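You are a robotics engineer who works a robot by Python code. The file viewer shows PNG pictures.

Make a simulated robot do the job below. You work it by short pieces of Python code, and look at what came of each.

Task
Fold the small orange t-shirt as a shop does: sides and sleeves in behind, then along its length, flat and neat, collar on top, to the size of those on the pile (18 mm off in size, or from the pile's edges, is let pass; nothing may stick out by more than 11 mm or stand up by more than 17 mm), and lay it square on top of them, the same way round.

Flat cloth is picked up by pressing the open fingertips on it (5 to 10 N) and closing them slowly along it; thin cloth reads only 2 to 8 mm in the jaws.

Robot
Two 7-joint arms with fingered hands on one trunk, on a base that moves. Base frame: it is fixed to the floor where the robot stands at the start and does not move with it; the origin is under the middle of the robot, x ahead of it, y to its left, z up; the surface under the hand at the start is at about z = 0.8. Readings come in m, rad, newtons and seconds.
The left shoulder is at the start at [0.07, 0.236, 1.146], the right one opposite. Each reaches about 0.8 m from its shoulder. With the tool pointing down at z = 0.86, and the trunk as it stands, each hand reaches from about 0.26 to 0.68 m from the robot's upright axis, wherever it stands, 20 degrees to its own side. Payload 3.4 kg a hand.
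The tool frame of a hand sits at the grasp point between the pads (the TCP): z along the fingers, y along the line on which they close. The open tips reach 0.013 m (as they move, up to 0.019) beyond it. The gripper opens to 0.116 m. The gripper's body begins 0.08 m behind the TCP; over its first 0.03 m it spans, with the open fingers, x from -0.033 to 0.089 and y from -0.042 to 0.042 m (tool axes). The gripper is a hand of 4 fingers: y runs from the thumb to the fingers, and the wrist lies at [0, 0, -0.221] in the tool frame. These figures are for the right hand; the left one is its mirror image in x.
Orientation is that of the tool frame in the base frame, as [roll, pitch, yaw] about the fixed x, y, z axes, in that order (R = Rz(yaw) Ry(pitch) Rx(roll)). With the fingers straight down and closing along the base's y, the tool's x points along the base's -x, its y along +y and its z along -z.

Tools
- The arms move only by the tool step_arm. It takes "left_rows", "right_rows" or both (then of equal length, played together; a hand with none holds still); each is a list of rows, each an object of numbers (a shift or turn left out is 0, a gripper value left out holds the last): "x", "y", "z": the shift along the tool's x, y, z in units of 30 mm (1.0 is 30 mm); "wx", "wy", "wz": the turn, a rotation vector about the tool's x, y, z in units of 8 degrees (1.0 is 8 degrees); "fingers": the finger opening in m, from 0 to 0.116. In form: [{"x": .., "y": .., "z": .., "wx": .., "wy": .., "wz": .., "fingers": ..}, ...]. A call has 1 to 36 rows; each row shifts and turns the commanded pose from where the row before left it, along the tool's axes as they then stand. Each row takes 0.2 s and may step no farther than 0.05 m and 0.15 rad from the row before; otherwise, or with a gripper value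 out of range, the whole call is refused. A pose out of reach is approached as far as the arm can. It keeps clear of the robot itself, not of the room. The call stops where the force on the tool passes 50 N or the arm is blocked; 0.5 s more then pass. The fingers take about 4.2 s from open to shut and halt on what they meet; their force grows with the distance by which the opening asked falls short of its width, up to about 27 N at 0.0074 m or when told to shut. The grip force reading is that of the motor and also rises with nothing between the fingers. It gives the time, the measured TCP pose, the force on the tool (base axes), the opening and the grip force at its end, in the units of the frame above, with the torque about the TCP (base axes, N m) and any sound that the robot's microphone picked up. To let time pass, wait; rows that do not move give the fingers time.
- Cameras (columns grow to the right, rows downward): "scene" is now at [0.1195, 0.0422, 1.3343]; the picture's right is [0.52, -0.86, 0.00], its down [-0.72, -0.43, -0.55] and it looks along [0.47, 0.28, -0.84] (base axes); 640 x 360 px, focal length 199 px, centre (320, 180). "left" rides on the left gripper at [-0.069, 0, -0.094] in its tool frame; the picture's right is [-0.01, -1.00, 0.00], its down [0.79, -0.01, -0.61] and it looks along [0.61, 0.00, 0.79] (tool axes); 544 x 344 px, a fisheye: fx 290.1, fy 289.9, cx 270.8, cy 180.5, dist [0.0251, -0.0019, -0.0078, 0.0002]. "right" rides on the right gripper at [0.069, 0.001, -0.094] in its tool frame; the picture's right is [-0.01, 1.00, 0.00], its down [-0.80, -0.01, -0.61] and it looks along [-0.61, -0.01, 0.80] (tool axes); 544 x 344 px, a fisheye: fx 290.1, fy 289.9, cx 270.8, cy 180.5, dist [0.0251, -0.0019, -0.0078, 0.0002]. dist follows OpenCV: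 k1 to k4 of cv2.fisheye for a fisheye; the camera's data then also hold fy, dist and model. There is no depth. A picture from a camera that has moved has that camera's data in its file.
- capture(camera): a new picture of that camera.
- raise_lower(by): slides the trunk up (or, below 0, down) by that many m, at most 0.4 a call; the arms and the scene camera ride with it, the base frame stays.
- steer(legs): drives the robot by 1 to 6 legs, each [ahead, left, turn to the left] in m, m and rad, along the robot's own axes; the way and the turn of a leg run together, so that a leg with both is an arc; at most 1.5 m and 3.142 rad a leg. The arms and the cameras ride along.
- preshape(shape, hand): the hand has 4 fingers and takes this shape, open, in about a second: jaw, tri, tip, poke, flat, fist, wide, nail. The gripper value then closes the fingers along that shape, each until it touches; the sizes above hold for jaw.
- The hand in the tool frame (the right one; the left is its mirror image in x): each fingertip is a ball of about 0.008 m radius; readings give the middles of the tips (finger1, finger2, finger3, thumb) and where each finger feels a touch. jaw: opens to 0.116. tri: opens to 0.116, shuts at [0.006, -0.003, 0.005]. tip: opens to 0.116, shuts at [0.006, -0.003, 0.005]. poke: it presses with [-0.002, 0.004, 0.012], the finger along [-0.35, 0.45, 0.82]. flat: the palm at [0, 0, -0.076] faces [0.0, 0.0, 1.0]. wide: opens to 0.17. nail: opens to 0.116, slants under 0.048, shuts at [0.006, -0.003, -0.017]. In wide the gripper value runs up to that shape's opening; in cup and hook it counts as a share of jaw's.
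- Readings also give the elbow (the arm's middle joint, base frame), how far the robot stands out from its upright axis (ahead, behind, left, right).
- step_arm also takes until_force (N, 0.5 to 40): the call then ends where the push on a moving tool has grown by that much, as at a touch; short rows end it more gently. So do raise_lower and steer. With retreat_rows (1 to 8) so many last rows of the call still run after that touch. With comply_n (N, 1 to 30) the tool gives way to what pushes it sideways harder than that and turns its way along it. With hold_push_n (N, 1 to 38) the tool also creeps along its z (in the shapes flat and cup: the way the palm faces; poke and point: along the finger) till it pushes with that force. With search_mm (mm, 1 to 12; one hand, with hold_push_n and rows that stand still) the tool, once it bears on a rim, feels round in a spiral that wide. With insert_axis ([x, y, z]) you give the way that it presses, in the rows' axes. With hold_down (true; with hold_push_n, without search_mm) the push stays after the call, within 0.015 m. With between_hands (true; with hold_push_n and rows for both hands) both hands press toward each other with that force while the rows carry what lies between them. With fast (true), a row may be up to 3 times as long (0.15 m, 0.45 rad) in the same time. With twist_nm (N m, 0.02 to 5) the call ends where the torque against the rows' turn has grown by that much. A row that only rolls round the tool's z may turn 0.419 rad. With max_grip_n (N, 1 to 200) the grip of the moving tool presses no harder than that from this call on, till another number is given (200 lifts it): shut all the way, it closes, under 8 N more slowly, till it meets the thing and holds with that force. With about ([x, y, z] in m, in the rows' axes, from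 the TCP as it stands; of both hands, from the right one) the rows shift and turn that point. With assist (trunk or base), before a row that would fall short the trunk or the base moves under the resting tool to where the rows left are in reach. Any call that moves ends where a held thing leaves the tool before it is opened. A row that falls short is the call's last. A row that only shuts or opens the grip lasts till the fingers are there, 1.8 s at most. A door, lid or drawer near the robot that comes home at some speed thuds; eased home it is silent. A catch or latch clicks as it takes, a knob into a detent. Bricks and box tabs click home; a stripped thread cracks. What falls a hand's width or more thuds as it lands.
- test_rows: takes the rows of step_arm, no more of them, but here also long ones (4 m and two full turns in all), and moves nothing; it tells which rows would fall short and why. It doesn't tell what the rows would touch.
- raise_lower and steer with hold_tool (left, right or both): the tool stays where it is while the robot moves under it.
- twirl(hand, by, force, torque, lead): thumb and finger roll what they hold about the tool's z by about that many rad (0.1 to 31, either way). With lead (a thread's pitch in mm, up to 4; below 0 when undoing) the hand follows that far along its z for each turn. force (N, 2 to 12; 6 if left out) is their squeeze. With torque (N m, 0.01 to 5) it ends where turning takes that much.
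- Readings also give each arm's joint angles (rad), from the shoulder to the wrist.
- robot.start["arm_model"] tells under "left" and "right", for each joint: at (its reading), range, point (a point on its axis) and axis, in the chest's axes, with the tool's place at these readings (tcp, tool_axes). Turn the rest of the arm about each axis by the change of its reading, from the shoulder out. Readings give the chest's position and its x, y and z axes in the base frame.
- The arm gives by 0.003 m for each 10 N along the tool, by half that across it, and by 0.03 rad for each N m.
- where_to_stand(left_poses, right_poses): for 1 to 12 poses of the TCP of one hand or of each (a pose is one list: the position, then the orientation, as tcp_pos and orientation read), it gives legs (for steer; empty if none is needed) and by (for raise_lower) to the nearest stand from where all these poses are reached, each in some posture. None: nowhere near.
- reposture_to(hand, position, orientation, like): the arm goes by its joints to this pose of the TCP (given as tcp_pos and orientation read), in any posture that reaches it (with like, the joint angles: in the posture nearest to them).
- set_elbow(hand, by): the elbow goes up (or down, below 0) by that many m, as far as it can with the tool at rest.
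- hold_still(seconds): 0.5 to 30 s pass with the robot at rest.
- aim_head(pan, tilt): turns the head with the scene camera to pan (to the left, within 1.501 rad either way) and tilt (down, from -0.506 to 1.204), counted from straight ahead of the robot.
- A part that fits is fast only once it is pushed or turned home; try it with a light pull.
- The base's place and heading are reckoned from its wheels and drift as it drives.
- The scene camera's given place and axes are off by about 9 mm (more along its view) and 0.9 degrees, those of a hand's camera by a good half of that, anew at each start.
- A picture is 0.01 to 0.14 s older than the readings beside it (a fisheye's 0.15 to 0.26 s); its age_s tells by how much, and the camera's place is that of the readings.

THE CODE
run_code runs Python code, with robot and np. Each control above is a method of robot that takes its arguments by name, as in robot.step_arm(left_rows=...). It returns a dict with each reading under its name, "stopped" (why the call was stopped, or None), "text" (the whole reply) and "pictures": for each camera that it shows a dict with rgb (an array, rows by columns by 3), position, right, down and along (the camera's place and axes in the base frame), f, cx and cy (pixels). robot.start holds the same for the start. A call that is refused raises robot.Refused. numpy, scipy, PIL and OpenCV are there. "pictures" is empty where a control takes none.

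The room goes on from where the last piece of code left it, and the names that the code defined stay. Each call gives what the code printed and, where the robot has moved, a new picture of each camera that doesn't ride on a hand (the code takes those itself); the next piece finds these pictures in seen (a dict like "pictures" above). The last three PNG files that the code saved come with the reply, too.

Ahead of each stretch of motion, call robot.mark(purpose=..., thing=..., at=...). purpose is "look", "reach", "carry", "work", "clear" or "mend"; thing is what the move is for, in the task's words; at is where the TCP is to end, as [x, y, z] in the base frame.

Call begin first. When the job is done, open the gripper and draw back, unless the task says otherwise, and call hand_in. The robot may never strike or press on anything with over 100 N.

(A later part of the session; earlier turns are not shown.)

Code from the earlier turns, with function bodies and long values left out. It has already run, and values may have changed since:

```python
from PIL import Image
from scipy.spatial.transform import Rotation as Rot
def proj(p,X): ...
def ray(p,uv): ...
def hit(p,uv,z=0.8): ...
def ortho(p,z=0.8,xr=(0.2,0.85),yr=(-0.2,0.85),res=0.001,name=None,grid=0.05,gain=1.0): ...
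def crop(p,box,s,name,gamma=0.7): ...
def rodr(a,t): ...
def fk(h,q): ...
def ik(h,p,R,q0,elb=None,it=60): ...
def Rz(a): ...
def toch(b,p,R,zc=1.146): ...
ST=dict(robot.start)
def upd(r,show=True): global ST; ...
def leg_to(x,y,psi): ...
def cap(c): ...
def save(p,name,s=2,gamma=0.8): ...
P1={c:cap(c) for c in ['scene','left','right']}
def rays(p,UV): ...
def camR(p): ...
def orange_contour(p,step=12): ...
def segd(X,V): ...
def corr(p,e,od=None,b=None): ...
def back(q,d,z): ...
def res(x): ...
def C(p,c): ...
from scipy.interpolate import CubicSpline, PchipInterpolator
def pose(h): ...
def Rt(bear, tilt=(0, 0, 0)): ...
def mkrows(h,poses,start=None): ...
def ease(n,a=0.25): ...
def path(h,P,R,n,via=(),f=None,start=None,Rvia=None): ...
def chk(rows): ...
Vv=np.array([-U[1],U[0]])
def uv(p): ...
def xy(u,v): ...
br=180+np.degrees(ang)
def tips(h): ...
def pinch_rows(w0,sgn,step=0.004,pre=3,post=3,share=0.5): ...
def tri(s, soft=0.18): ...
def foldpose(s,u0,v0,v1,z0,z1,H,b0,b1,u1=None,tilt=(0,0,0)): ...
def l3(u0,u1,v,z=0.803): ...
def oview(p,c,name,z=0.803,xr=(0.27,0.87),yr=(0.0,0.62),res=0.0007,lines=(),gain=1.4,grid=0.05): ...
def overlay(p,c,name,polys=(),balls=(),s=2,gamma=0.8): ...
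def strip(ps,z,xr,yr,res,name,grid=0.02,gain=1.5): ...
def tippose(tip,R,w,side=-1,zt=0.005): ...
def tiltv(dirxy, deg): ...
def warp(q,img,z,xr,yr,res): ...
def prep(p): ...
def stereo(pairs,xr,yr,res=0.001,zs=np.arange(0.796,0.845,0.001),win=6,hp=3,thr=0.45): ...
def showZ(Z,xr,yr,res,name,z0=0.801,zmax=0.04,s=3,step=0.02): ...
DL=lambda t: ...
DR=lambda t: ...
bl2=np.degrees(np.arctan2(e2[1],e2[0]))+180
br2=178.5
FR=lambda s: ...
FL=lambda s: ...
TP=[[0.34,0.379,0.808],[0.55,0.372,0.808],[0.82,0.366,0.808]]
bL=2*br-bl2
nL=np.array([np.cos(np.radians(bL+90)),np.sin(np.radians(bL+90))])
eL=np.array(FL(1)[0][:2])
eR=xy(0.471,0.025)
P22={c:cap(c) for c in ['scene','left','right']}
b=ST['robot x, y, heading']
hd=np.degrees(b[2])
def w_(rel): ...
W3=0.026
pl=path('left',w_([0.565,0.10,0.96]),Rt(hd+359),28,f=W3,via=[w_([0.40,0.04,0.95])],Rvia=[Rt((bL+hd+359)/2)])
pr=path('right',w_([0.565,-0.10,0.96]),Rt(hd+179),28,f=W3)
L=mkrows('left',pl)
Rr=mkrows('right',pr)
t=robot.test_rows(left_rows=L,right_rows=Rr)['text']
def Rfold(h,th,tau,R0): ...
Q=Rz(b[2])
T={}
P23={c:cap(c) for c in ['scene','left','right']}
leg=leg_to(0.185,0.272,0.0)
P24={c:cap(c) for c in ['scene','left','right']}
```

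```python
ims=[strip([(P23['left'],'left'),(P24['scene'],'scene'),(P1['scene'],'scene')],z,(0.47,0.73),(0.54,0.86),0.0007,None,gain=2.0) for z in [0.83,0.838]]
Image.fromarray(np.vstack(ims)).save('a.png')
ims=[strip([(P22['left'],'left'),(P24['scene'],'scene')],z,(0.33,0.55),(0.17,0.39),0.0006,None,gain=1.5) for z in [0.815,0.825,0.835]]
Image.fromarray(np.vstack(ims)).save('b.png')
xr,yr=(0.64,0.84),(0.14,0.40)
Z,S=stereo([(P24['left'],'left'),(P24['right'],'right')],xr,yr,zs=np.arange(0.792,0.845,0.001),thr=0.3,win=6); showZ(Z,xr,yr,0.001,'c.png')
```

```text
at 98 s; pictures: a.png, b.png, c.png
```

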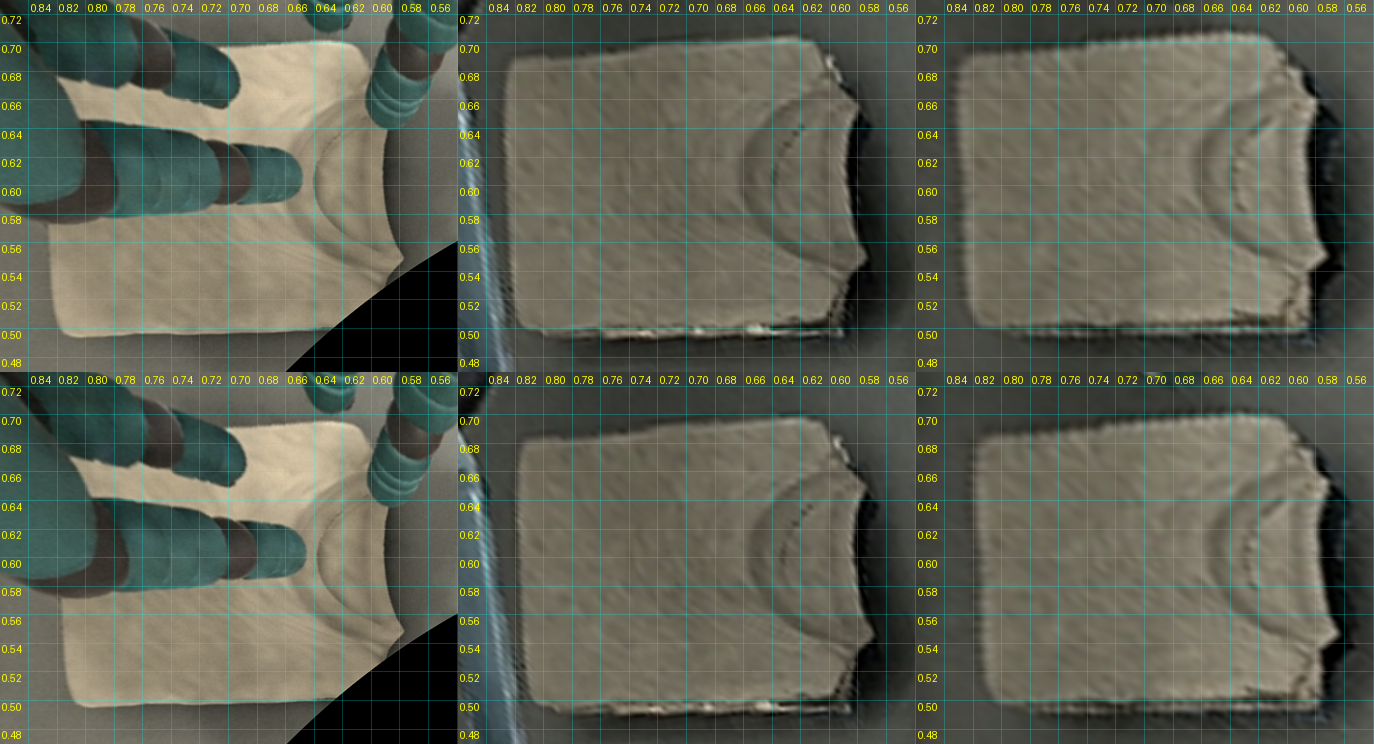

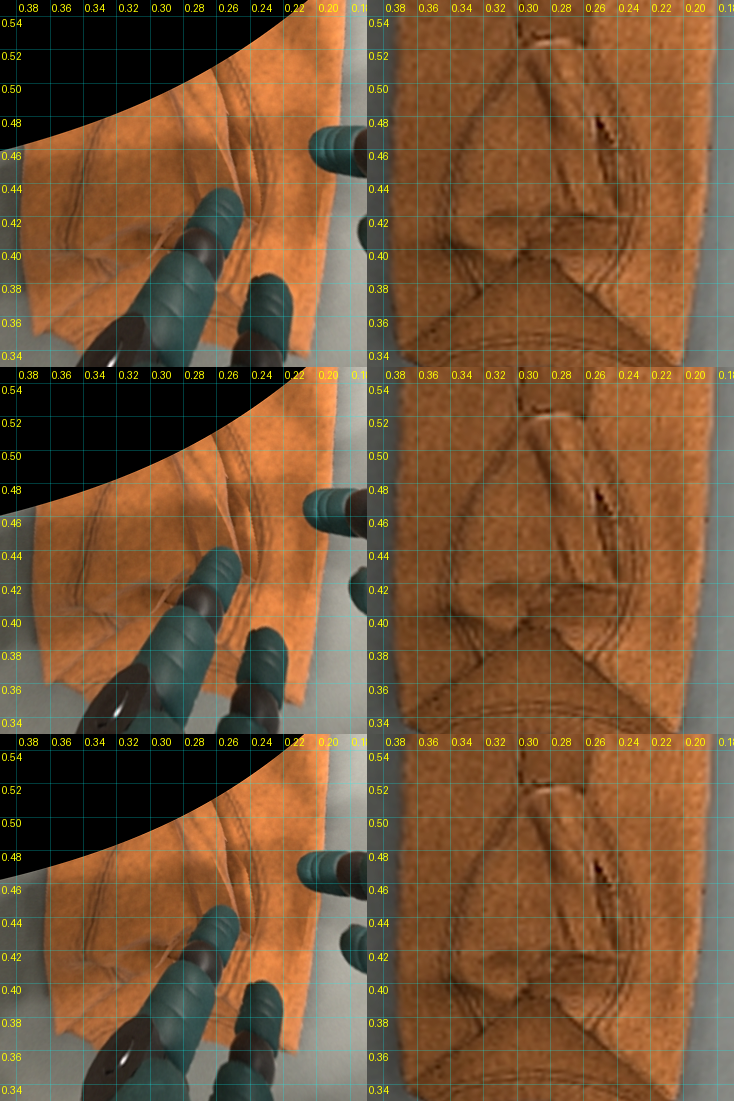

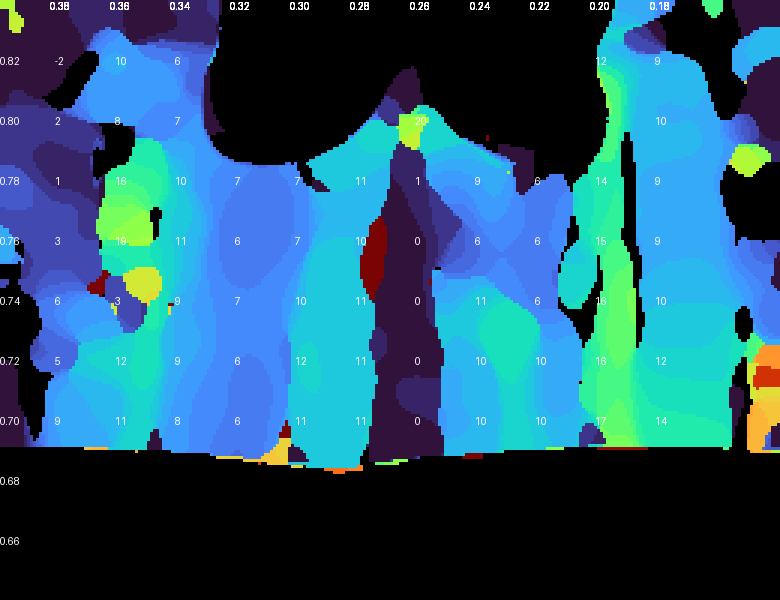

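```python
gP=np.array([0.780,0.353]); gQ=np.array([0.777,0.187]); bP,bQ=358.0,179.0
pl=path('left',[*gP,0.845],Rt(bP),8); pr=path('right',[*gQ,0.845],Rt(bQ),8)
t=robot.test_rows(left_rows=mkrows('left',pl),right_rows=mkrows('right',pr))['text']; print(t)
r=upd(robot.step_arm(left_rows=mkrows('left',pl),right_rows=mkrows('right',pr)))
P25={c:cap(c) for c in ['scene','left','right']}
for h in ['left','right']:
    T=tips(h); G=T.copy(); G[:,2]=0.810
    overlay(P25[h],h,h+'.png',[],list(G),gamma=0.7)
```

```text
every row is in reach
left fingertips at the last pose, as now bent (base frame): [[0.761, 0.332, 0.84], [0.799, 0.331, 0.841], [0.8, 0.373, 0.84], [0.763, 0.375, 0.84]]
right fingertips at the last pose, as now bent (base frame): [[0.759, 0.209, 0.84], [0.797, 0.208, 0.84], [0.796, 0.166, 0.84], [0.758, 0.167, 0.84]]
t 100.1 stopped None base [0.1841, 0.2673, 0.005] chest [0.1899, 0.2694, 1.148]
  left [0.7805, 0.3532, 0.8451] [3.14, 0.004, -0.037] F [-0.2, 0.1, 0.5] w 0.0258 gf 0.1 q [1.361, 0.159, -1.442, 0.846, -1.787, 1.504, 2.211]
  right [0.7774, 0.1876, 0.8449] [-3.142, -0.002, 3.126] F [-0.2, 0.3, 0.3] w 0.0262 gf 0.1 q [1.637, 0.133, -2.053, 0.888, -1.208, 1.253, 2.271]
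at 100 s; pictures: scene, left.png, right.png
```

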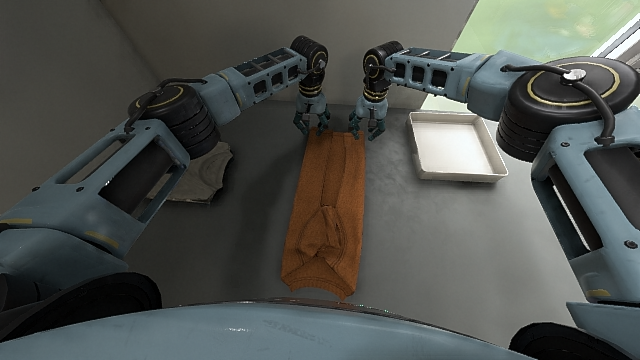

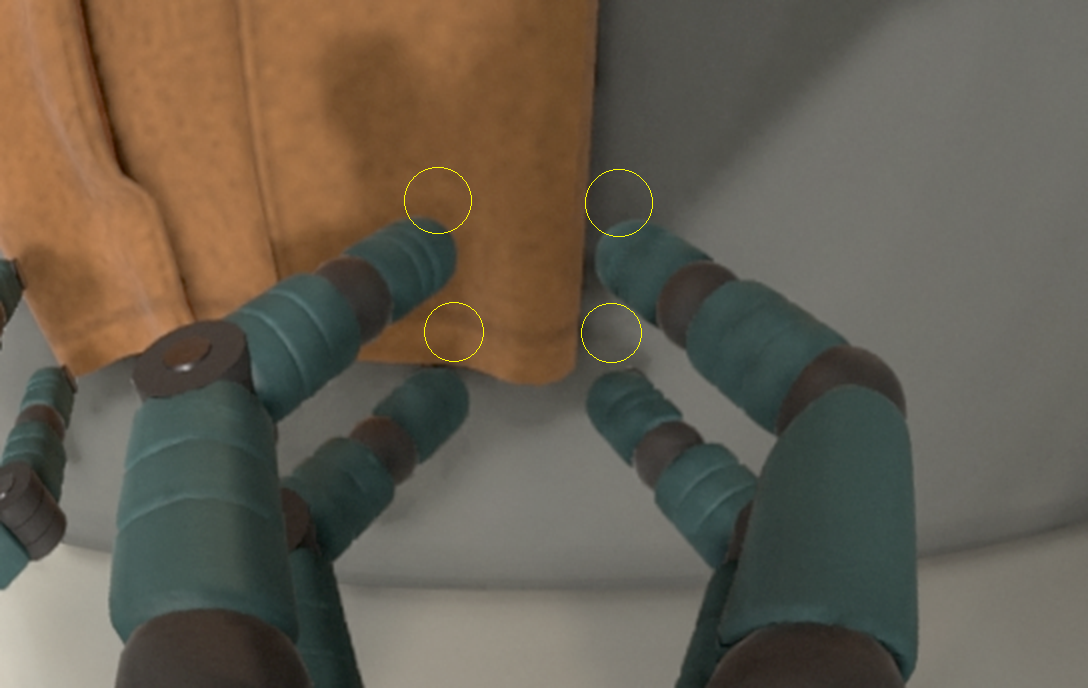

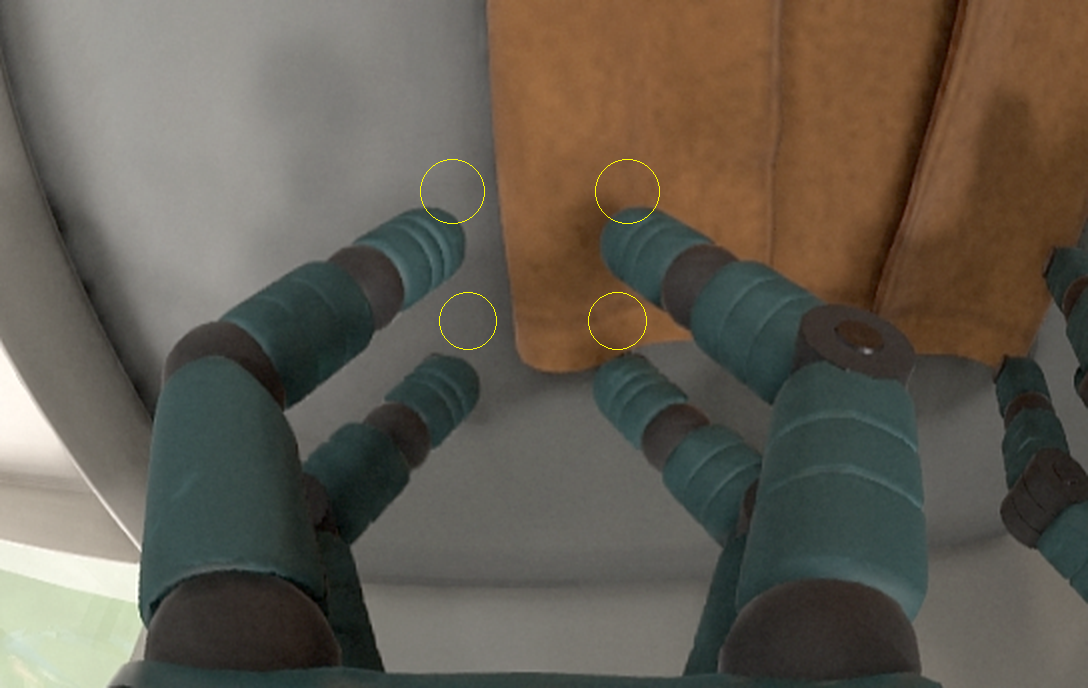

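```python
gP=np.array([0.780,0.3528]); gQ=np.array([0.778,0.1895])
zs=[0.836,0.828,0.822,0.818,0.816]
r=upd(robot.step_arm(left_rows=mkrows('left',[([*gP,z],Rt(bP),None) for z in zs]),right_rows=mkrows('right',[([*gQ,z],Rt(bQ),None) for z in zs])))
robot.mark(purpose='work',thing='pinch both hem corners of the orange t-shirt',at=[0.78,0.345,0.813])
r=upd(robot.step_arm(left_rows=pinch_rows(W3,1,share=0.3),right_rows=pinch_rows(W3,1,share=0.3),hold_push_n=6.5))
P26={c:cap(c) for c in ['scene','left','right']}
for c in ['left','right']: save(P26[c],c+'.png',gamma=0.7)
print(ST['left_fingertips'],ST['right_fingertips'])
```

```text
t 101.7 stopped None base [0.1842, 0.2673, 0.005] chest [0.1891, 0.2693, 1.1481]
  left [0.7802, 0.3523, 0.8174] [3.138, -0.005, -0.028] F [0.5, -0.4, 4.4] w 0.0258 gf 0.0 q [1.319, 0.14, -1.457, 0.806, -1.806, 1.443, 2.206]
  right [0.7783, 0.1893, 0.8174] [3.14, -0.002, 3.128] F [0.0, 0.7, 2.2] w 0.0262 gf 0.1 q [1.573, 0.098, -2.061, 0.819, -1.22, 1.218, 2.246]
t 104.8 stopped None base [0.1842, 0.2673, 0.005] chest [0.1875, 0.269, 1.1481]
  left [0.7795, 0.3451, 0.8137] [3.142, -0.007, -0.028] F [-0.6, 1.5, 6.5] w 0.0172 gf 27.0 q [1.314, 0.105, -1.463, 0.764, -1.812, 1.436, 2.201]
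  right [0.7783, 0.1956, 0.8136] [-3.14, 0.004, 3.124] F [-0.9, -3.6, 6.4] w 0.0152 gf 26.9 q [1.555, 0.066, -2.061, 0.777, -1.222, 1.22, 2.246]
[[-0.0194, 0.0071, 0.0], [0.019, 0.0077, 0.001], [0.0186, -0.0078, 0.0008], [-0.0183, -0.0104, 0.0012]] [[0.0185, 0.0054, -0.0003], [-0.0195, 0.0078, 0.0009], [-0.0196, -0.0076, 0.0027], [0.0197, -0.0109, 0.0023]]
at 105 s; pictures: scene, left.png, right.png
```

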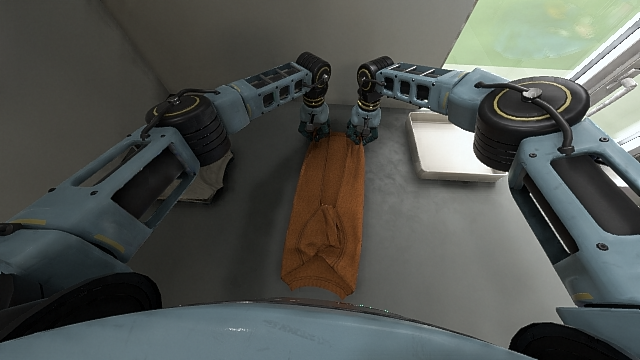

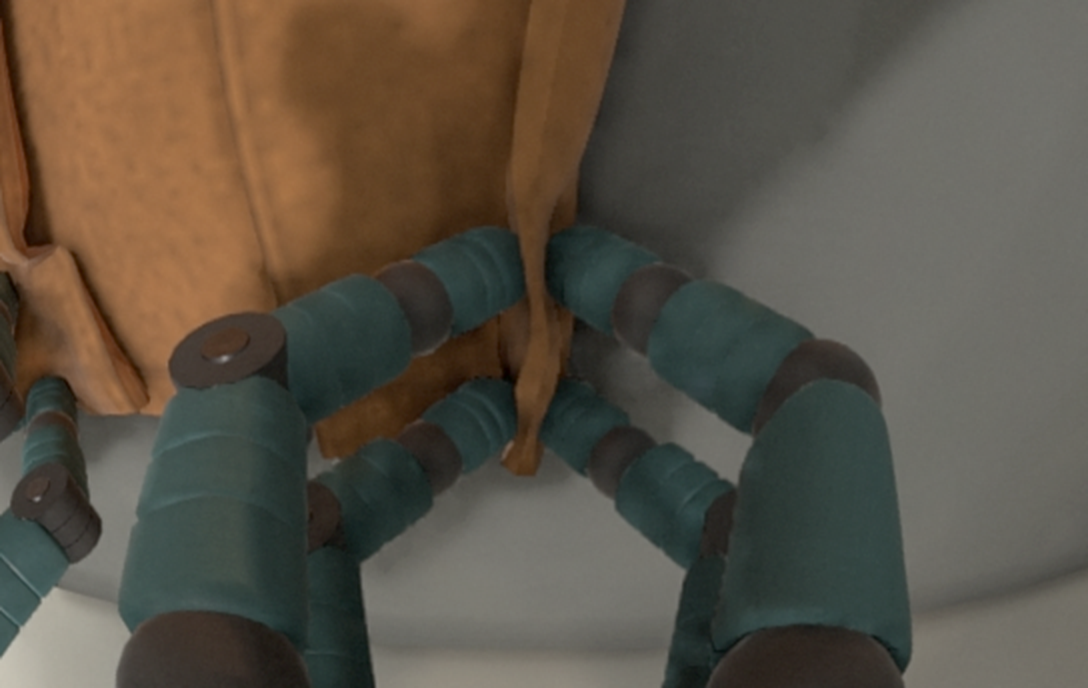

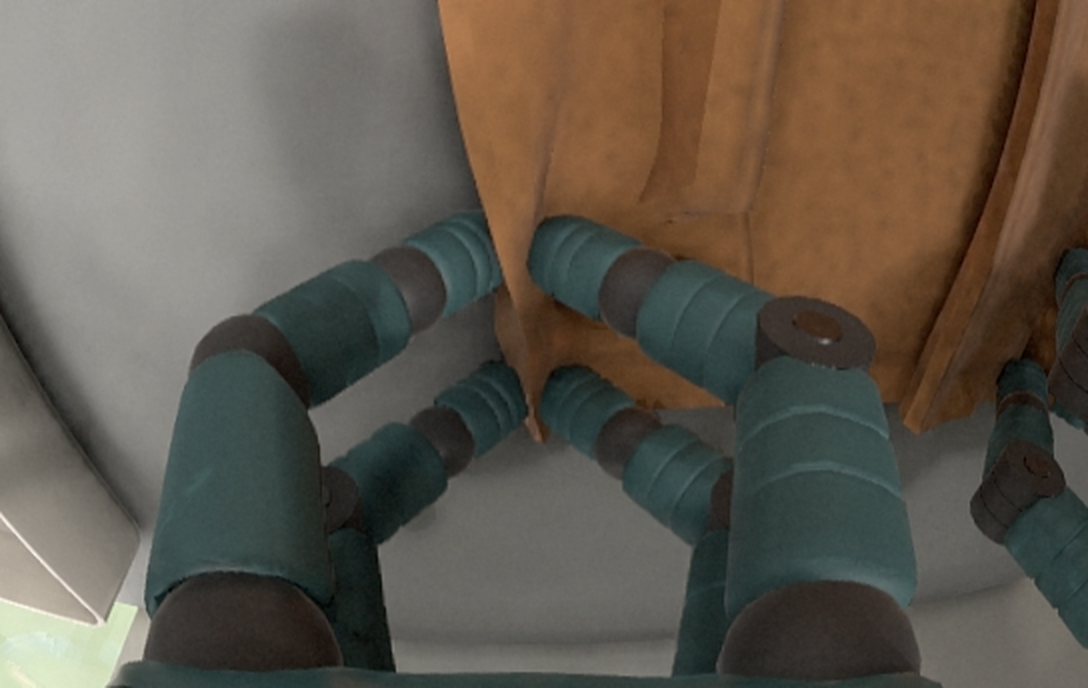

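```python
pP,RP0=pose('left'); pQ,RQ0=pose('right')
c0=(pP+pQ)/2; c1=np.array([0.350,0.283]); ax=(c0[:2]-c1); rr_=np.linalg.norm(ax)/2; ax/=2*rr_; cm=(c0[:2]+c1)/2; lat=np.array([-ax[1],ax[0]]); aa=np.arctan2(ax[1],ax[0]); print(c0,rr_,np.degrees(aa))
def lenpose(h,th,roll,tau,half,zb,dx=0.0,rho=None):
    s=1 if h=='left' else -1; t=np.radians(th)
    if rho is None: rho=1-0.12*np.sin(2*t)**2-0.02*np.sin(t)**2
    p=cm+ax*(rr_*rho*np.cos(t)+dx)+s*half*lat
    return ([*p,zb+rr_*rho*np.sin(t)],Rz(aa)@Rfold(h,roll,tau,Rt(360 if h=='left' else 180)),0.0)
es=ease(19,0.2); PL={}
for h in ['left','right']:
    PL[h]=[lenpose(h,73*t,90*t**1.0,55*np.sin(t*np.pi/2),0.075+0.008*min(1,1.6*t),0.815) for t in es]
L=mkrows('left',PL['left']); Rr=mkrows('right',PL['right']); print(chk(L),chk(Rr))
t=robot.test_rows(left_rows=L,right_rows=Rr)['text']; print(t)
if t.startswith('every') and max(chk(L)[1],chk(Rr)[1])<0.15:
    robot.mark(purpose='work',thing='fold the orange t-shirt along its length, hem to collar',at=[0.35,0.366,0.83])
    r=upd(robot.step_arm(left_rows=L,right_rows=Rr))
    P27={c:cap(c) for c in ['scene','left','right']}
    crop(P27['scene'],(200,60,460,320),4,'scene.png',0.7)
    for c in ['left','right']: save(P27[c],c+'.png',gamma=0.7)
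```

```text
[0.7789 0.2703 0.8136] 0.2145432546714065 -1.6893950926525145
(np.float64(0.017574216358862985), np.float64(0.13793308108791574)) (np.float64(0.017574216358862936), np.float64(0.13793308108791572))
every row is in reach
left fingertips at the last pose, as now bent (base frame): [[0.62, 0.37, 0.991], [0.619, 0.347, 1.021], [0.635, 0.346, 1.021], [0.637, 0.368, 0.99]]
right fingertips at the last pose, as now bent (base frame): [[0.615, 0.182, 0.991], [0.614, 0.205, 1.022], [0.63, 0.205, 1.021], [0.632, 0.183, 0.99]]
t 109.0 stopped None base [0.1842, 0.2673, 0.005] chest [0.1882, 0.2693, 1.148]
  left [0.6266, 0.3582, 1.0063] [3.14, -0.962, -1.602] F [0.6, 2.3, 3.4] w 0.0154 gf 26.9 q [0.897, 0.984, -0.808, 1.929, -1.134, 1.194, 0.689]
  right [0.6214, 0.1929, 1.0067] [3.14, 0.963, -1.606] F [-1.0, 2.2, 1.9] w 0.0137 gf 26.8 q [1.414, 1.141, -1.438, 2.014, -0.918, 0.883, 0.644]
at 110 s; pictures: scene, scene.png, left.png, right.png
```

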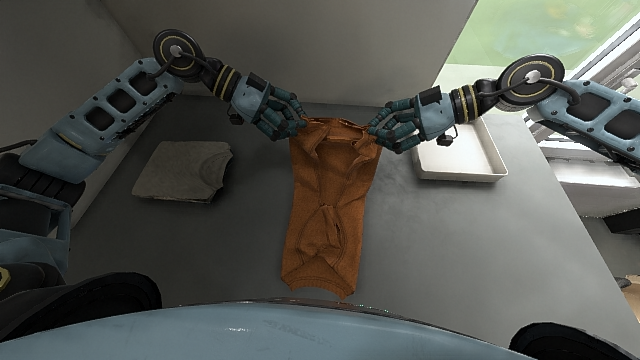

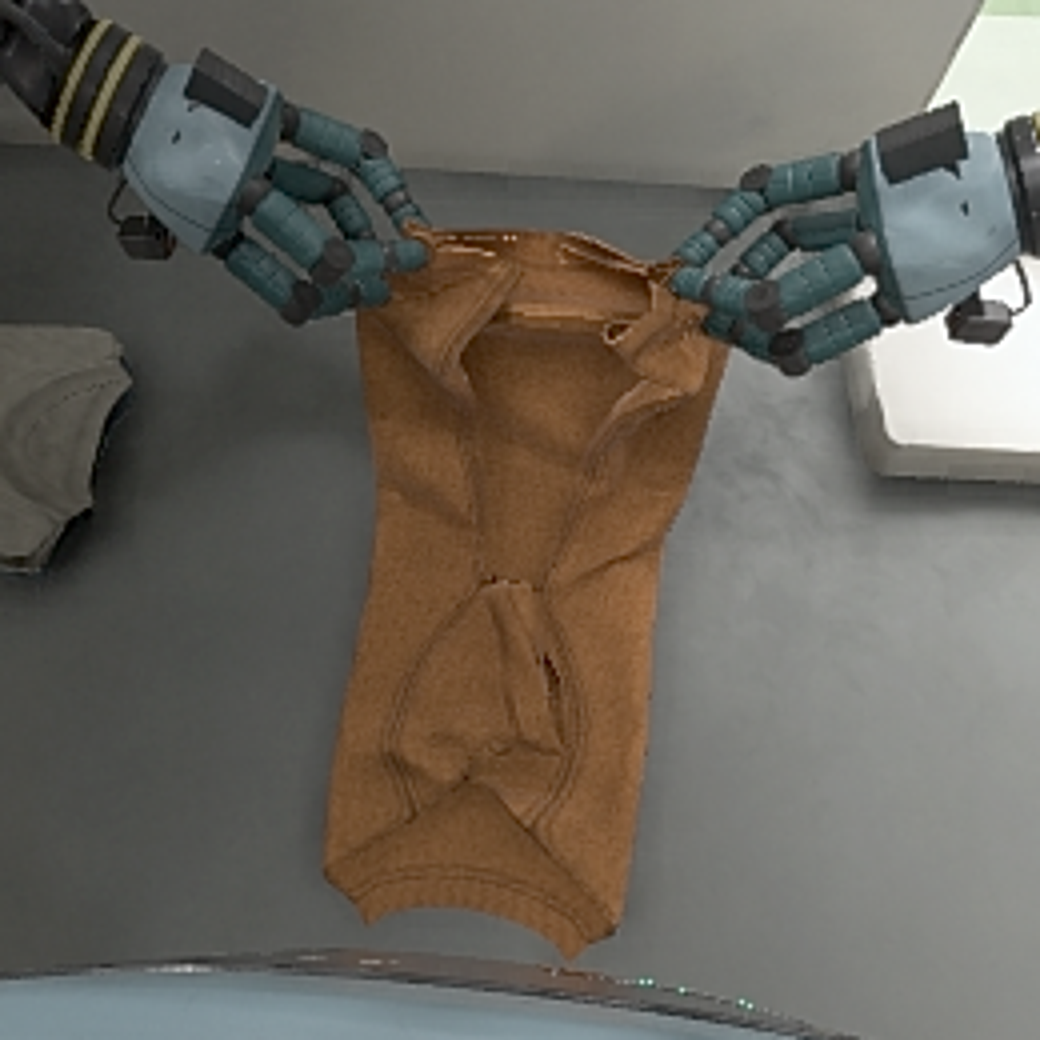

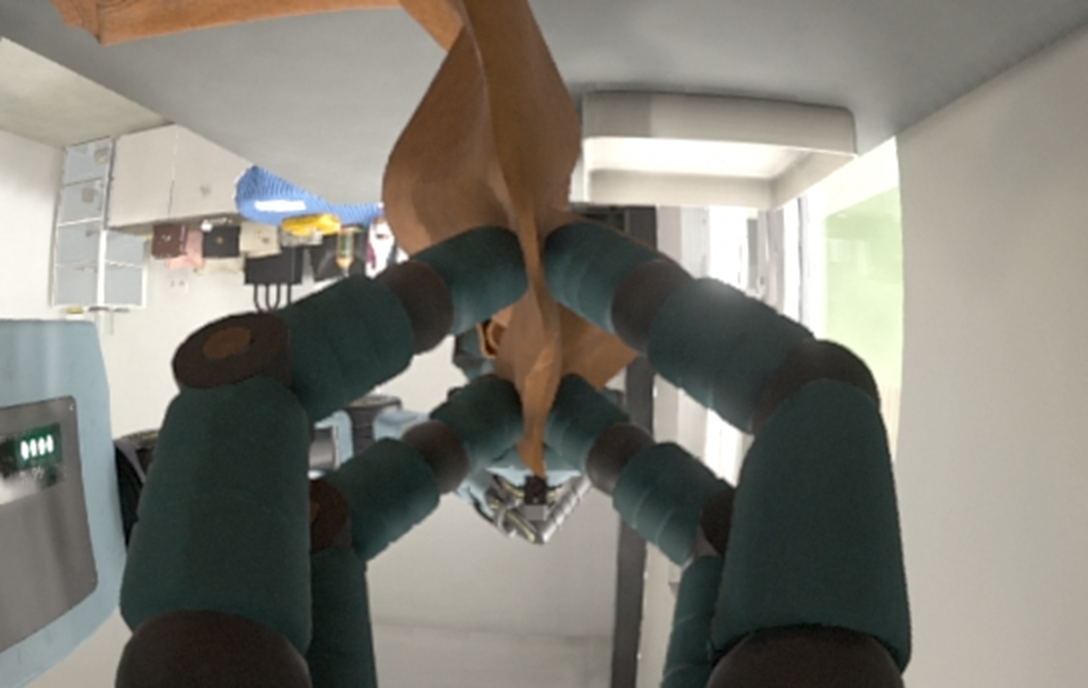

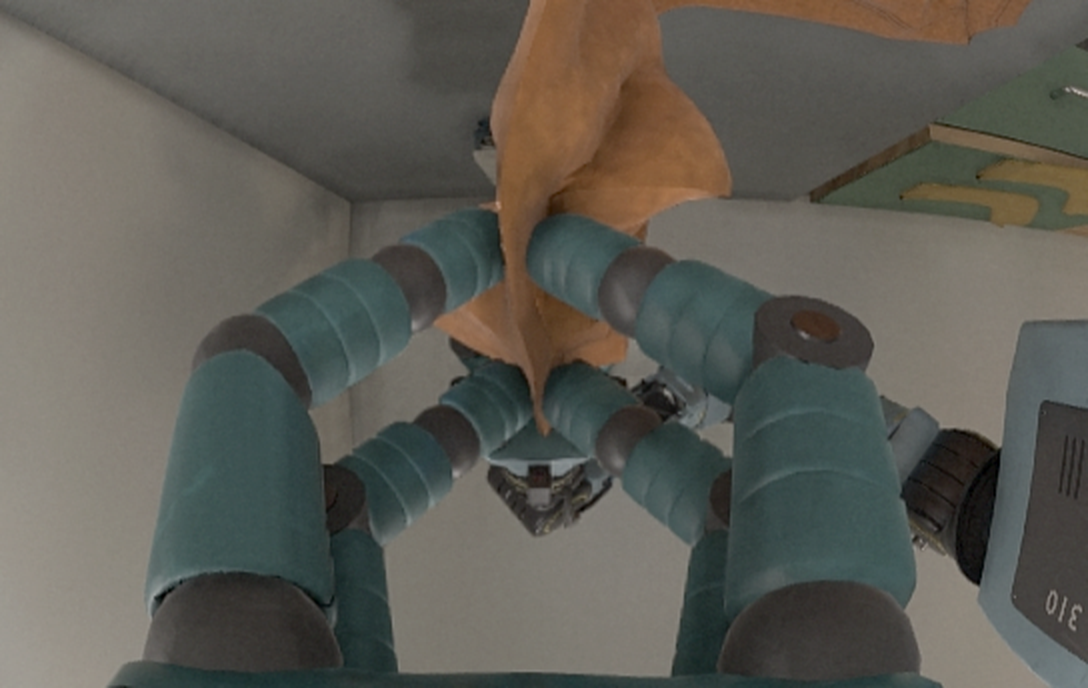

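```python
r=upd(robot.steer(legs=[leg_to(0.066,0.270,0.0)]))
pP,_=pose('left'); pQ,_=pose('right'); cc=(pP+pQ)/2
th0=np.degrees(np.arctan2(cc[2]-0.815,(cc[:2]-cm)@ax)); rho0=np.hypot(cc[2]-0.815,(cc[:2]-cm)@ax)/rr_; print(th0,rho0)
def second(h,t):
    th=th0+(180-th0)*t
    rho=PchipInterpolator([0,0.4,0.75,1],[rho0,0.90,0.92,1.0])(t)
    roll=PchipInterpolator([0,0.3,0.65,1],[90,103,140,180])(t); tau=PchipInterpolator([0,0.3,0.65,1],[55,78,66,40])(t)
    return lenpose(h,th,float(roll),float(tau),0.083+0.003*min(1,3*t),0.815+0.02*t,rho=float(rho))
es=0.62*ease(12,0.2)
L=mkrows('left',[second('left',t) for t in es]); Rr=mkrows('right',[second('right',t) for t in es]); print(chk(L),chk(Rr))
e2_=list(es)+[0.75,0.88,1.0]
t=robot.test_rows(left_rows=mkrows('left',[second('left',t) for t in e2_]),right_rows=mkrows('right',[second('right',t) for t in e2_]))['text']; print(t)
if t.startswith('every') and max(chk(L)[1],chk(Rr)[1])<0.15:
    r=upd(robot.step_arm(left_rows=L,right_rows=Rr))
P28={c:cap(c) for c in ['scene','left','right']}
crop(P28['scene'],(200,60,460,320),4,'scene.png',0.7)
for c in ['left','right']: save(P28[c],c+'.png',gamma=0.7)
```

```text
t 115.0 stopped None base [0.061, 0.2722, -0.001] chest [0.0669, 0.2725, 1.148]
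  left [0.5055, 0.36, 1.0059] [3.136, -0.962, -1.604] F [0.0, 1.9, 3.8] w 0.0154 gf 27.3 q [0.897, 0.984, -0.808, 1.927, -1.133, 1.194, 0.688]
  right [0.4998, 0.1948, 1.0063] [3.136, 0.963, -1.611] F [-1.4, 2.1, 1.6] w 0.0136 gf 26.9 q [1.414, 1.14, -1.438, 2.012, -0.916, 0.885, 0.642]
107.91924526920894 0.9361406131464757
(np.float64(0.015193646840222778), np.float64(0.1413448591123687)) (np.float64(0.015193646840222832), np.float64(0.14134485911236871))
every row is in reach
left fingertips at the last pose, as now bent (base frame): [[0.372, 0.373, 0.83], [0.334, 0.374, 0.83], [0.333, 0.362, 0.838], [0.371, 0.36, 0.841]]
right fingertips at the last pose, as now bent (base frame): [[0.366, 0.193, 0.83], [0.328, 0.193, 0.828], [0.329, 0.204, 0.838], [0.367, 0.206, 0.841]]
t 118.2 stopped None base [0.061, 0.2722, -0.001] chest [0.0651, 0.2726, 1.148]
  left [0.3928, 0.3674, 0.9172] [-2.095, -0.686, -2.82] F [0.6, 2.4, 4.6] w 0.014 gf 26.9 q [0.089, 1.258, -0.511, 2.227, -0.932, 0.834, -0.609]
  right [0.3886, 0.1955, 0.9171] [-2.091, 0.688, -0.372] F [-1.2, 2.5, 2.7] w 0.0133 gf 27.3 q [0.806, 1.391, -1.325, 2.29, -0.731, 0.572, -0.735]
at 119 s; pictures: scene, scene.png, left.png, right.png
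```

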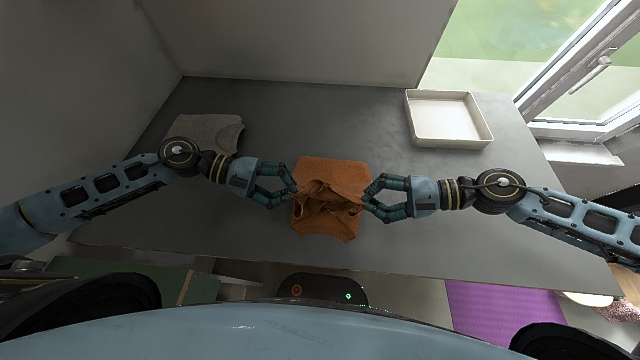

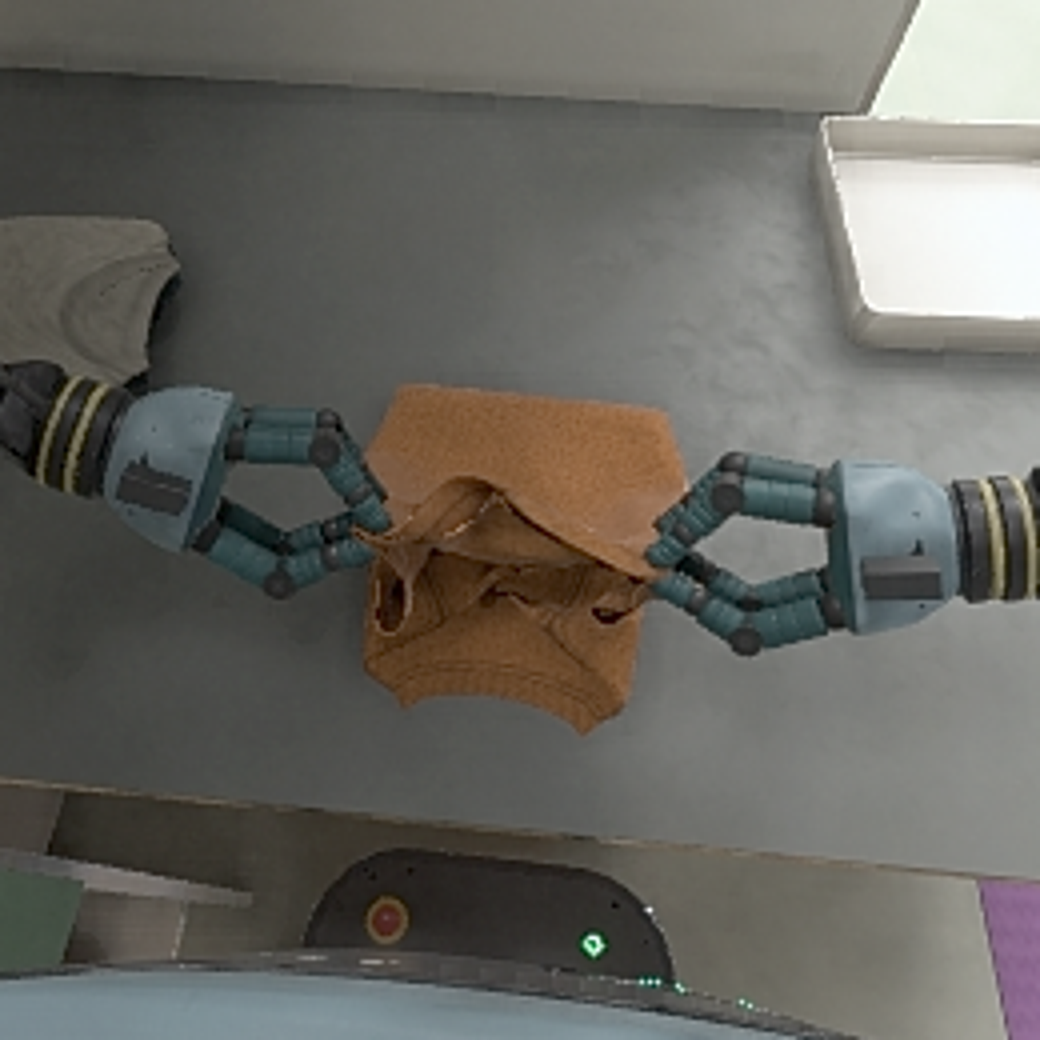

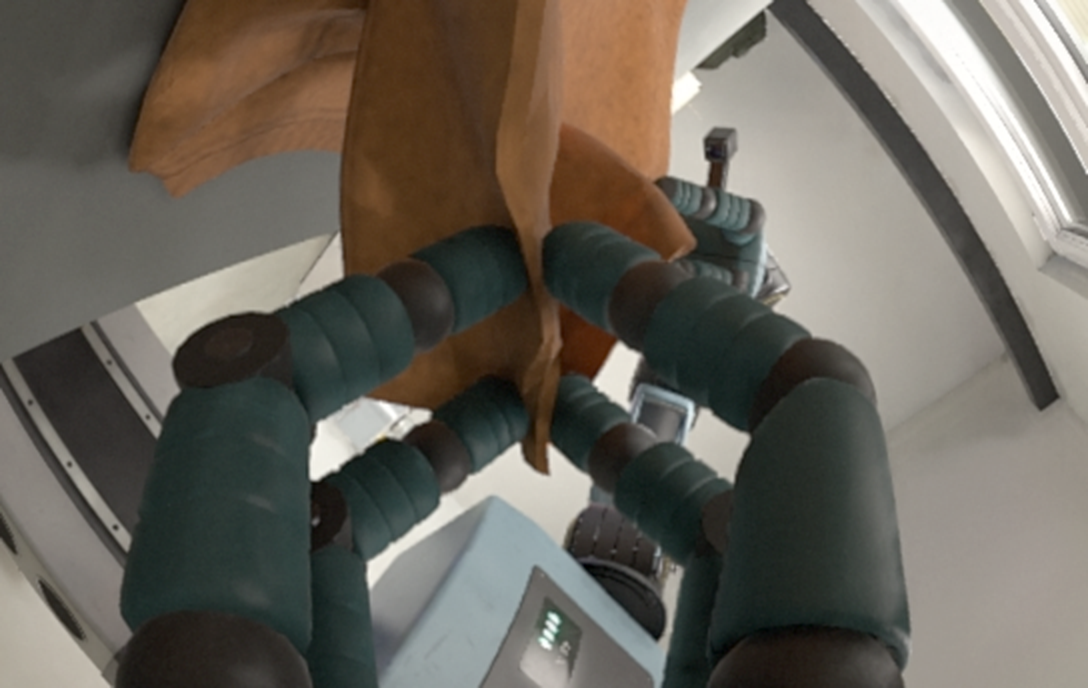

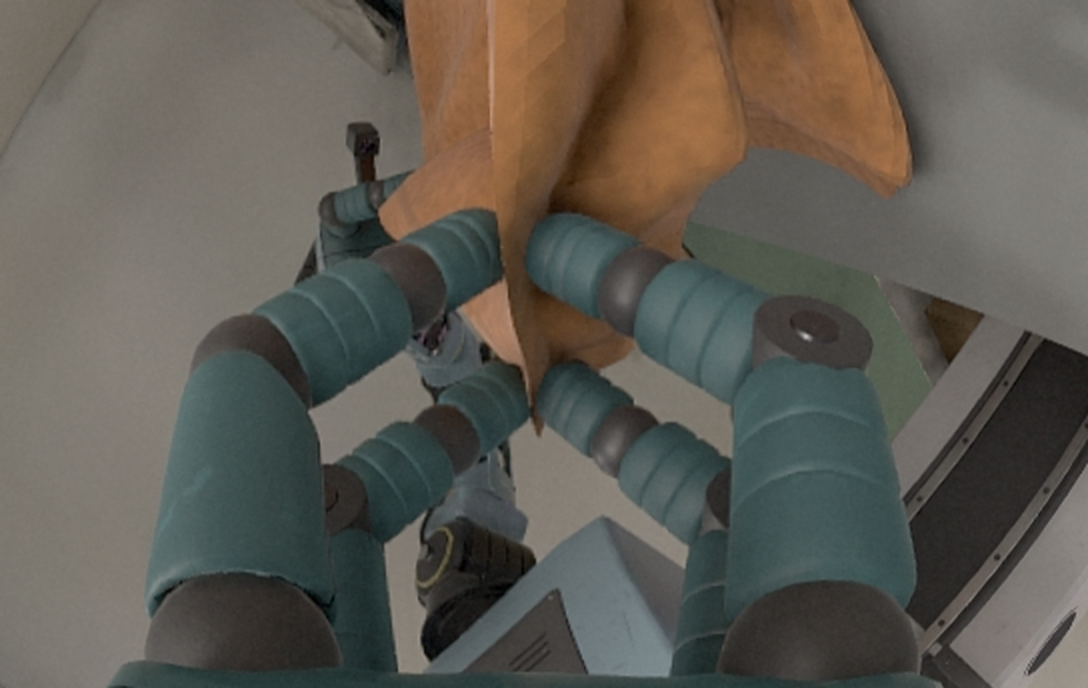

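```python
print(ST['left_elbow'],ST['right_elbow'])
def hp(h,x,z,half,roll,tau,yc=None):
    s=1 if h=='left' else -1
    yc=c1[1]+(x-c1[0])*np.tan(aa) if yc is None else yc
    p=np.array([x,yc])+s*half*lat
    return ([*p,z],Rz(aa)@Rfold(h,roll,tau,Rt(360 if h=='left' else 180)),0.0)
K0=np.array([0.3907,0.917,0.086,136.5,67.5]); K1=np.array([0.366,0.876,0.062,166,80]); K2=np.array([0.352,0.838,0.087,180,52])
for h in ['left','right']:
    print(np.round(hp(h,*K0)[0],4),np.degrees(Rot.from_matrix(pose(h)[1].T@hp(h,*K0)[1]).magnitude()))
    q=np.array(ST[h+'_joint angles']); bb=ST['robot x, y, heading']
    for K in [K1,K2]:
        P,R,_=hp(h,*K); q,e_=ik(h,*toch((0.065,0.2725,0),P,R,1.148),q); print(q.round(2),e_,(fk(h,q)[2][[3,5]]+[0.065,0.2725,1.148]).round(3))
print(robot.test_rows(left_rows=mkrows('left',[hp('left',*K) for K in [K1,K2]]),right_rows=mkrows('right',[hp('right',*K) for K in [K1,K2]]))['text'])
oview(P28['scene'],'scene','a.png',z=0.812,lines=[TP],gain=1.8,xr=(0.25,0.7),yr=(0.1,0.5),res=0.0005)
```

```text
[0.167, 0.765, 1.053] [0.193, -0.228, 1.1]
[0.3932 0.3678 0.917 ] 0.3037862181313436
[-0.16  1.02 -0.46  2.09 -0.87  0.9  -1.43] 3.839388786375014e-05 [[0.134 0.733 0.992]
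 [0.374 0.562 0.914]]
[ 0.01  1.25 -0.61  2.3  -1.42  0.79 -1.11] 8.865857306433655e-05 [[0.158 0.761 1.047]
 [0.36  0.544 0.974]]
[0.3882 0.1958 0.917 ] 0.39452852433968155
[ 0.44  1.24 -1.22  2.15 -0.41  0.57 -1.79] 2.1387152725370596e-05 [[ 0.191 -0.215  1.048]
 [ 0.358  0.003  0.914]]
[ 0.86  1.33 -1.55  2.36 -1.46  0.49 -0.93] 1.2200131129997697e-05 [[ 0.204 -0.224  1.087]
 [ 0.344  0.022  0.974]]
every row is in reach
left fingertips at the last pose, as now bent (base frame): [[0.375, 0.373, 0.832], [0.337, 0.374, 0.832], [0.337, 0.364, 0.843], [0.374, 0.362, 0.844]]
right fingertips at the last pose, as now bent (base frame): [[0.369, 0.193, 0.833], [0.331, 0.195, 0.831], [0.331, 0.203, 0.842], [0.369, 0.204, 0.845]]
at 122 s; pictures: scene, a.png
```

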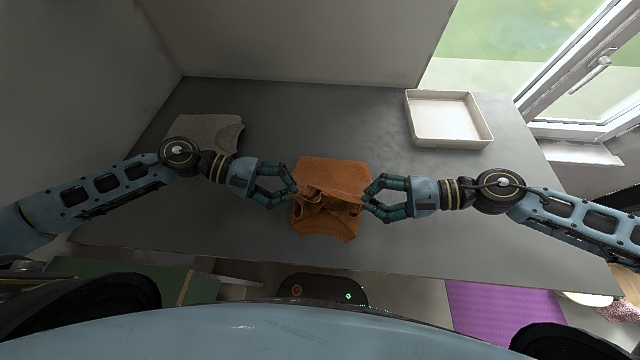

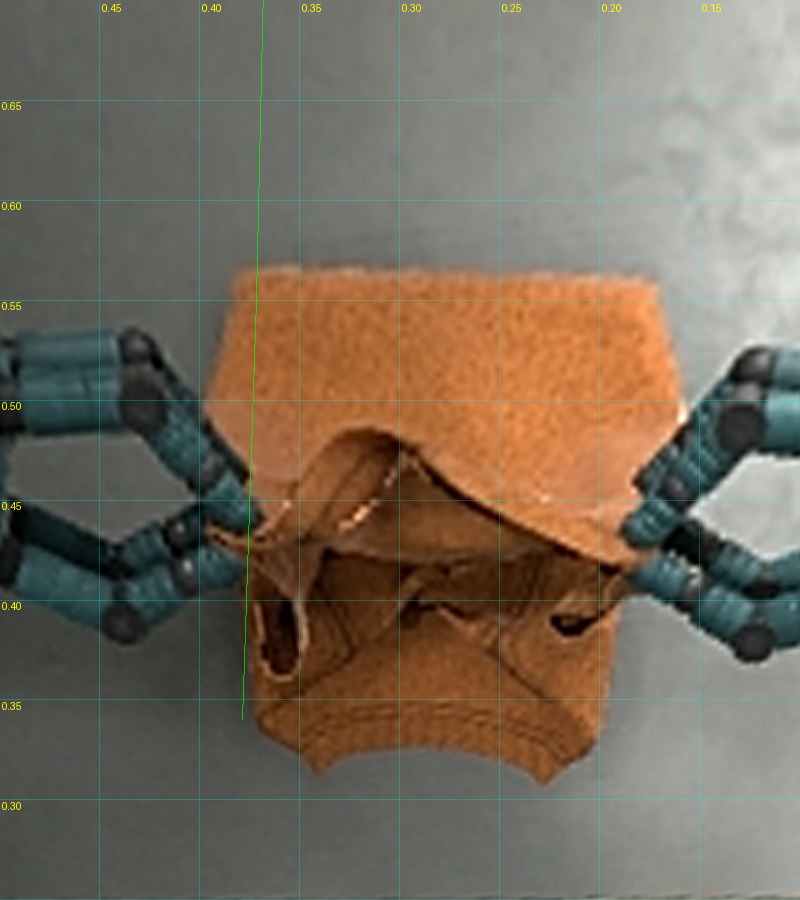

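```python
def seg(Ka,Kb,n): return [Ka+(Kb-Ka)*t for t in ease(n)]
Ks=seg(K0,K1,8)
for k,t in zip(Ks,ease(8)): k[2]=K0[2]+(K1[2]-K0[2])*min(1,1.35*t)
L=mkrows('left',[hp('left',*K) for K in Ks]); Rr=mkrows('right',[hp('right',*K) for K in Ks]); print(chk(L),chk(Rr))
r=upd(robot.step_arm(left_rows=L,right_rows=Rr))
P29={c:cap(c) for c in ['scene','left','right']}
crop(P29['scene'],(250,130,410,260),7,'scene.png',0.6)
for c in ['left','right']: save(P29[c],c+'.png',gamma=0.7)
```

```text
(np.float64(0.009401965583643928), np.float64(0.09094800978447144)) (np.float64(0.00940196558364396), np.float64(0.09094800978447147))
t 127.7 stopped None base [0.061, 0.2722, -0.001] chest [0.0649, 0.2725, 1.148]
  left [0.368, 0.3443, 0.8757] [-1.747, -0.243, -3.126] F [1.0, 2.8, 4.8] w 0.0138 gf 27.1 q [-0.173, 1.009, -0.445, 2.094, -0.883, 0.897, -1.424]
  right [0.3641, 0.2211, 0.876] [-1.751, 0.237, -0.082] F [-1.0, 3.2, 1.9] w 0.0131 gf 26.8 q [0.391, 1.243, -1.171, 2.162, -0.417, 0.56, -1.794]
at 128 s; pictures: scene, scene.png, left.png, right.png
```

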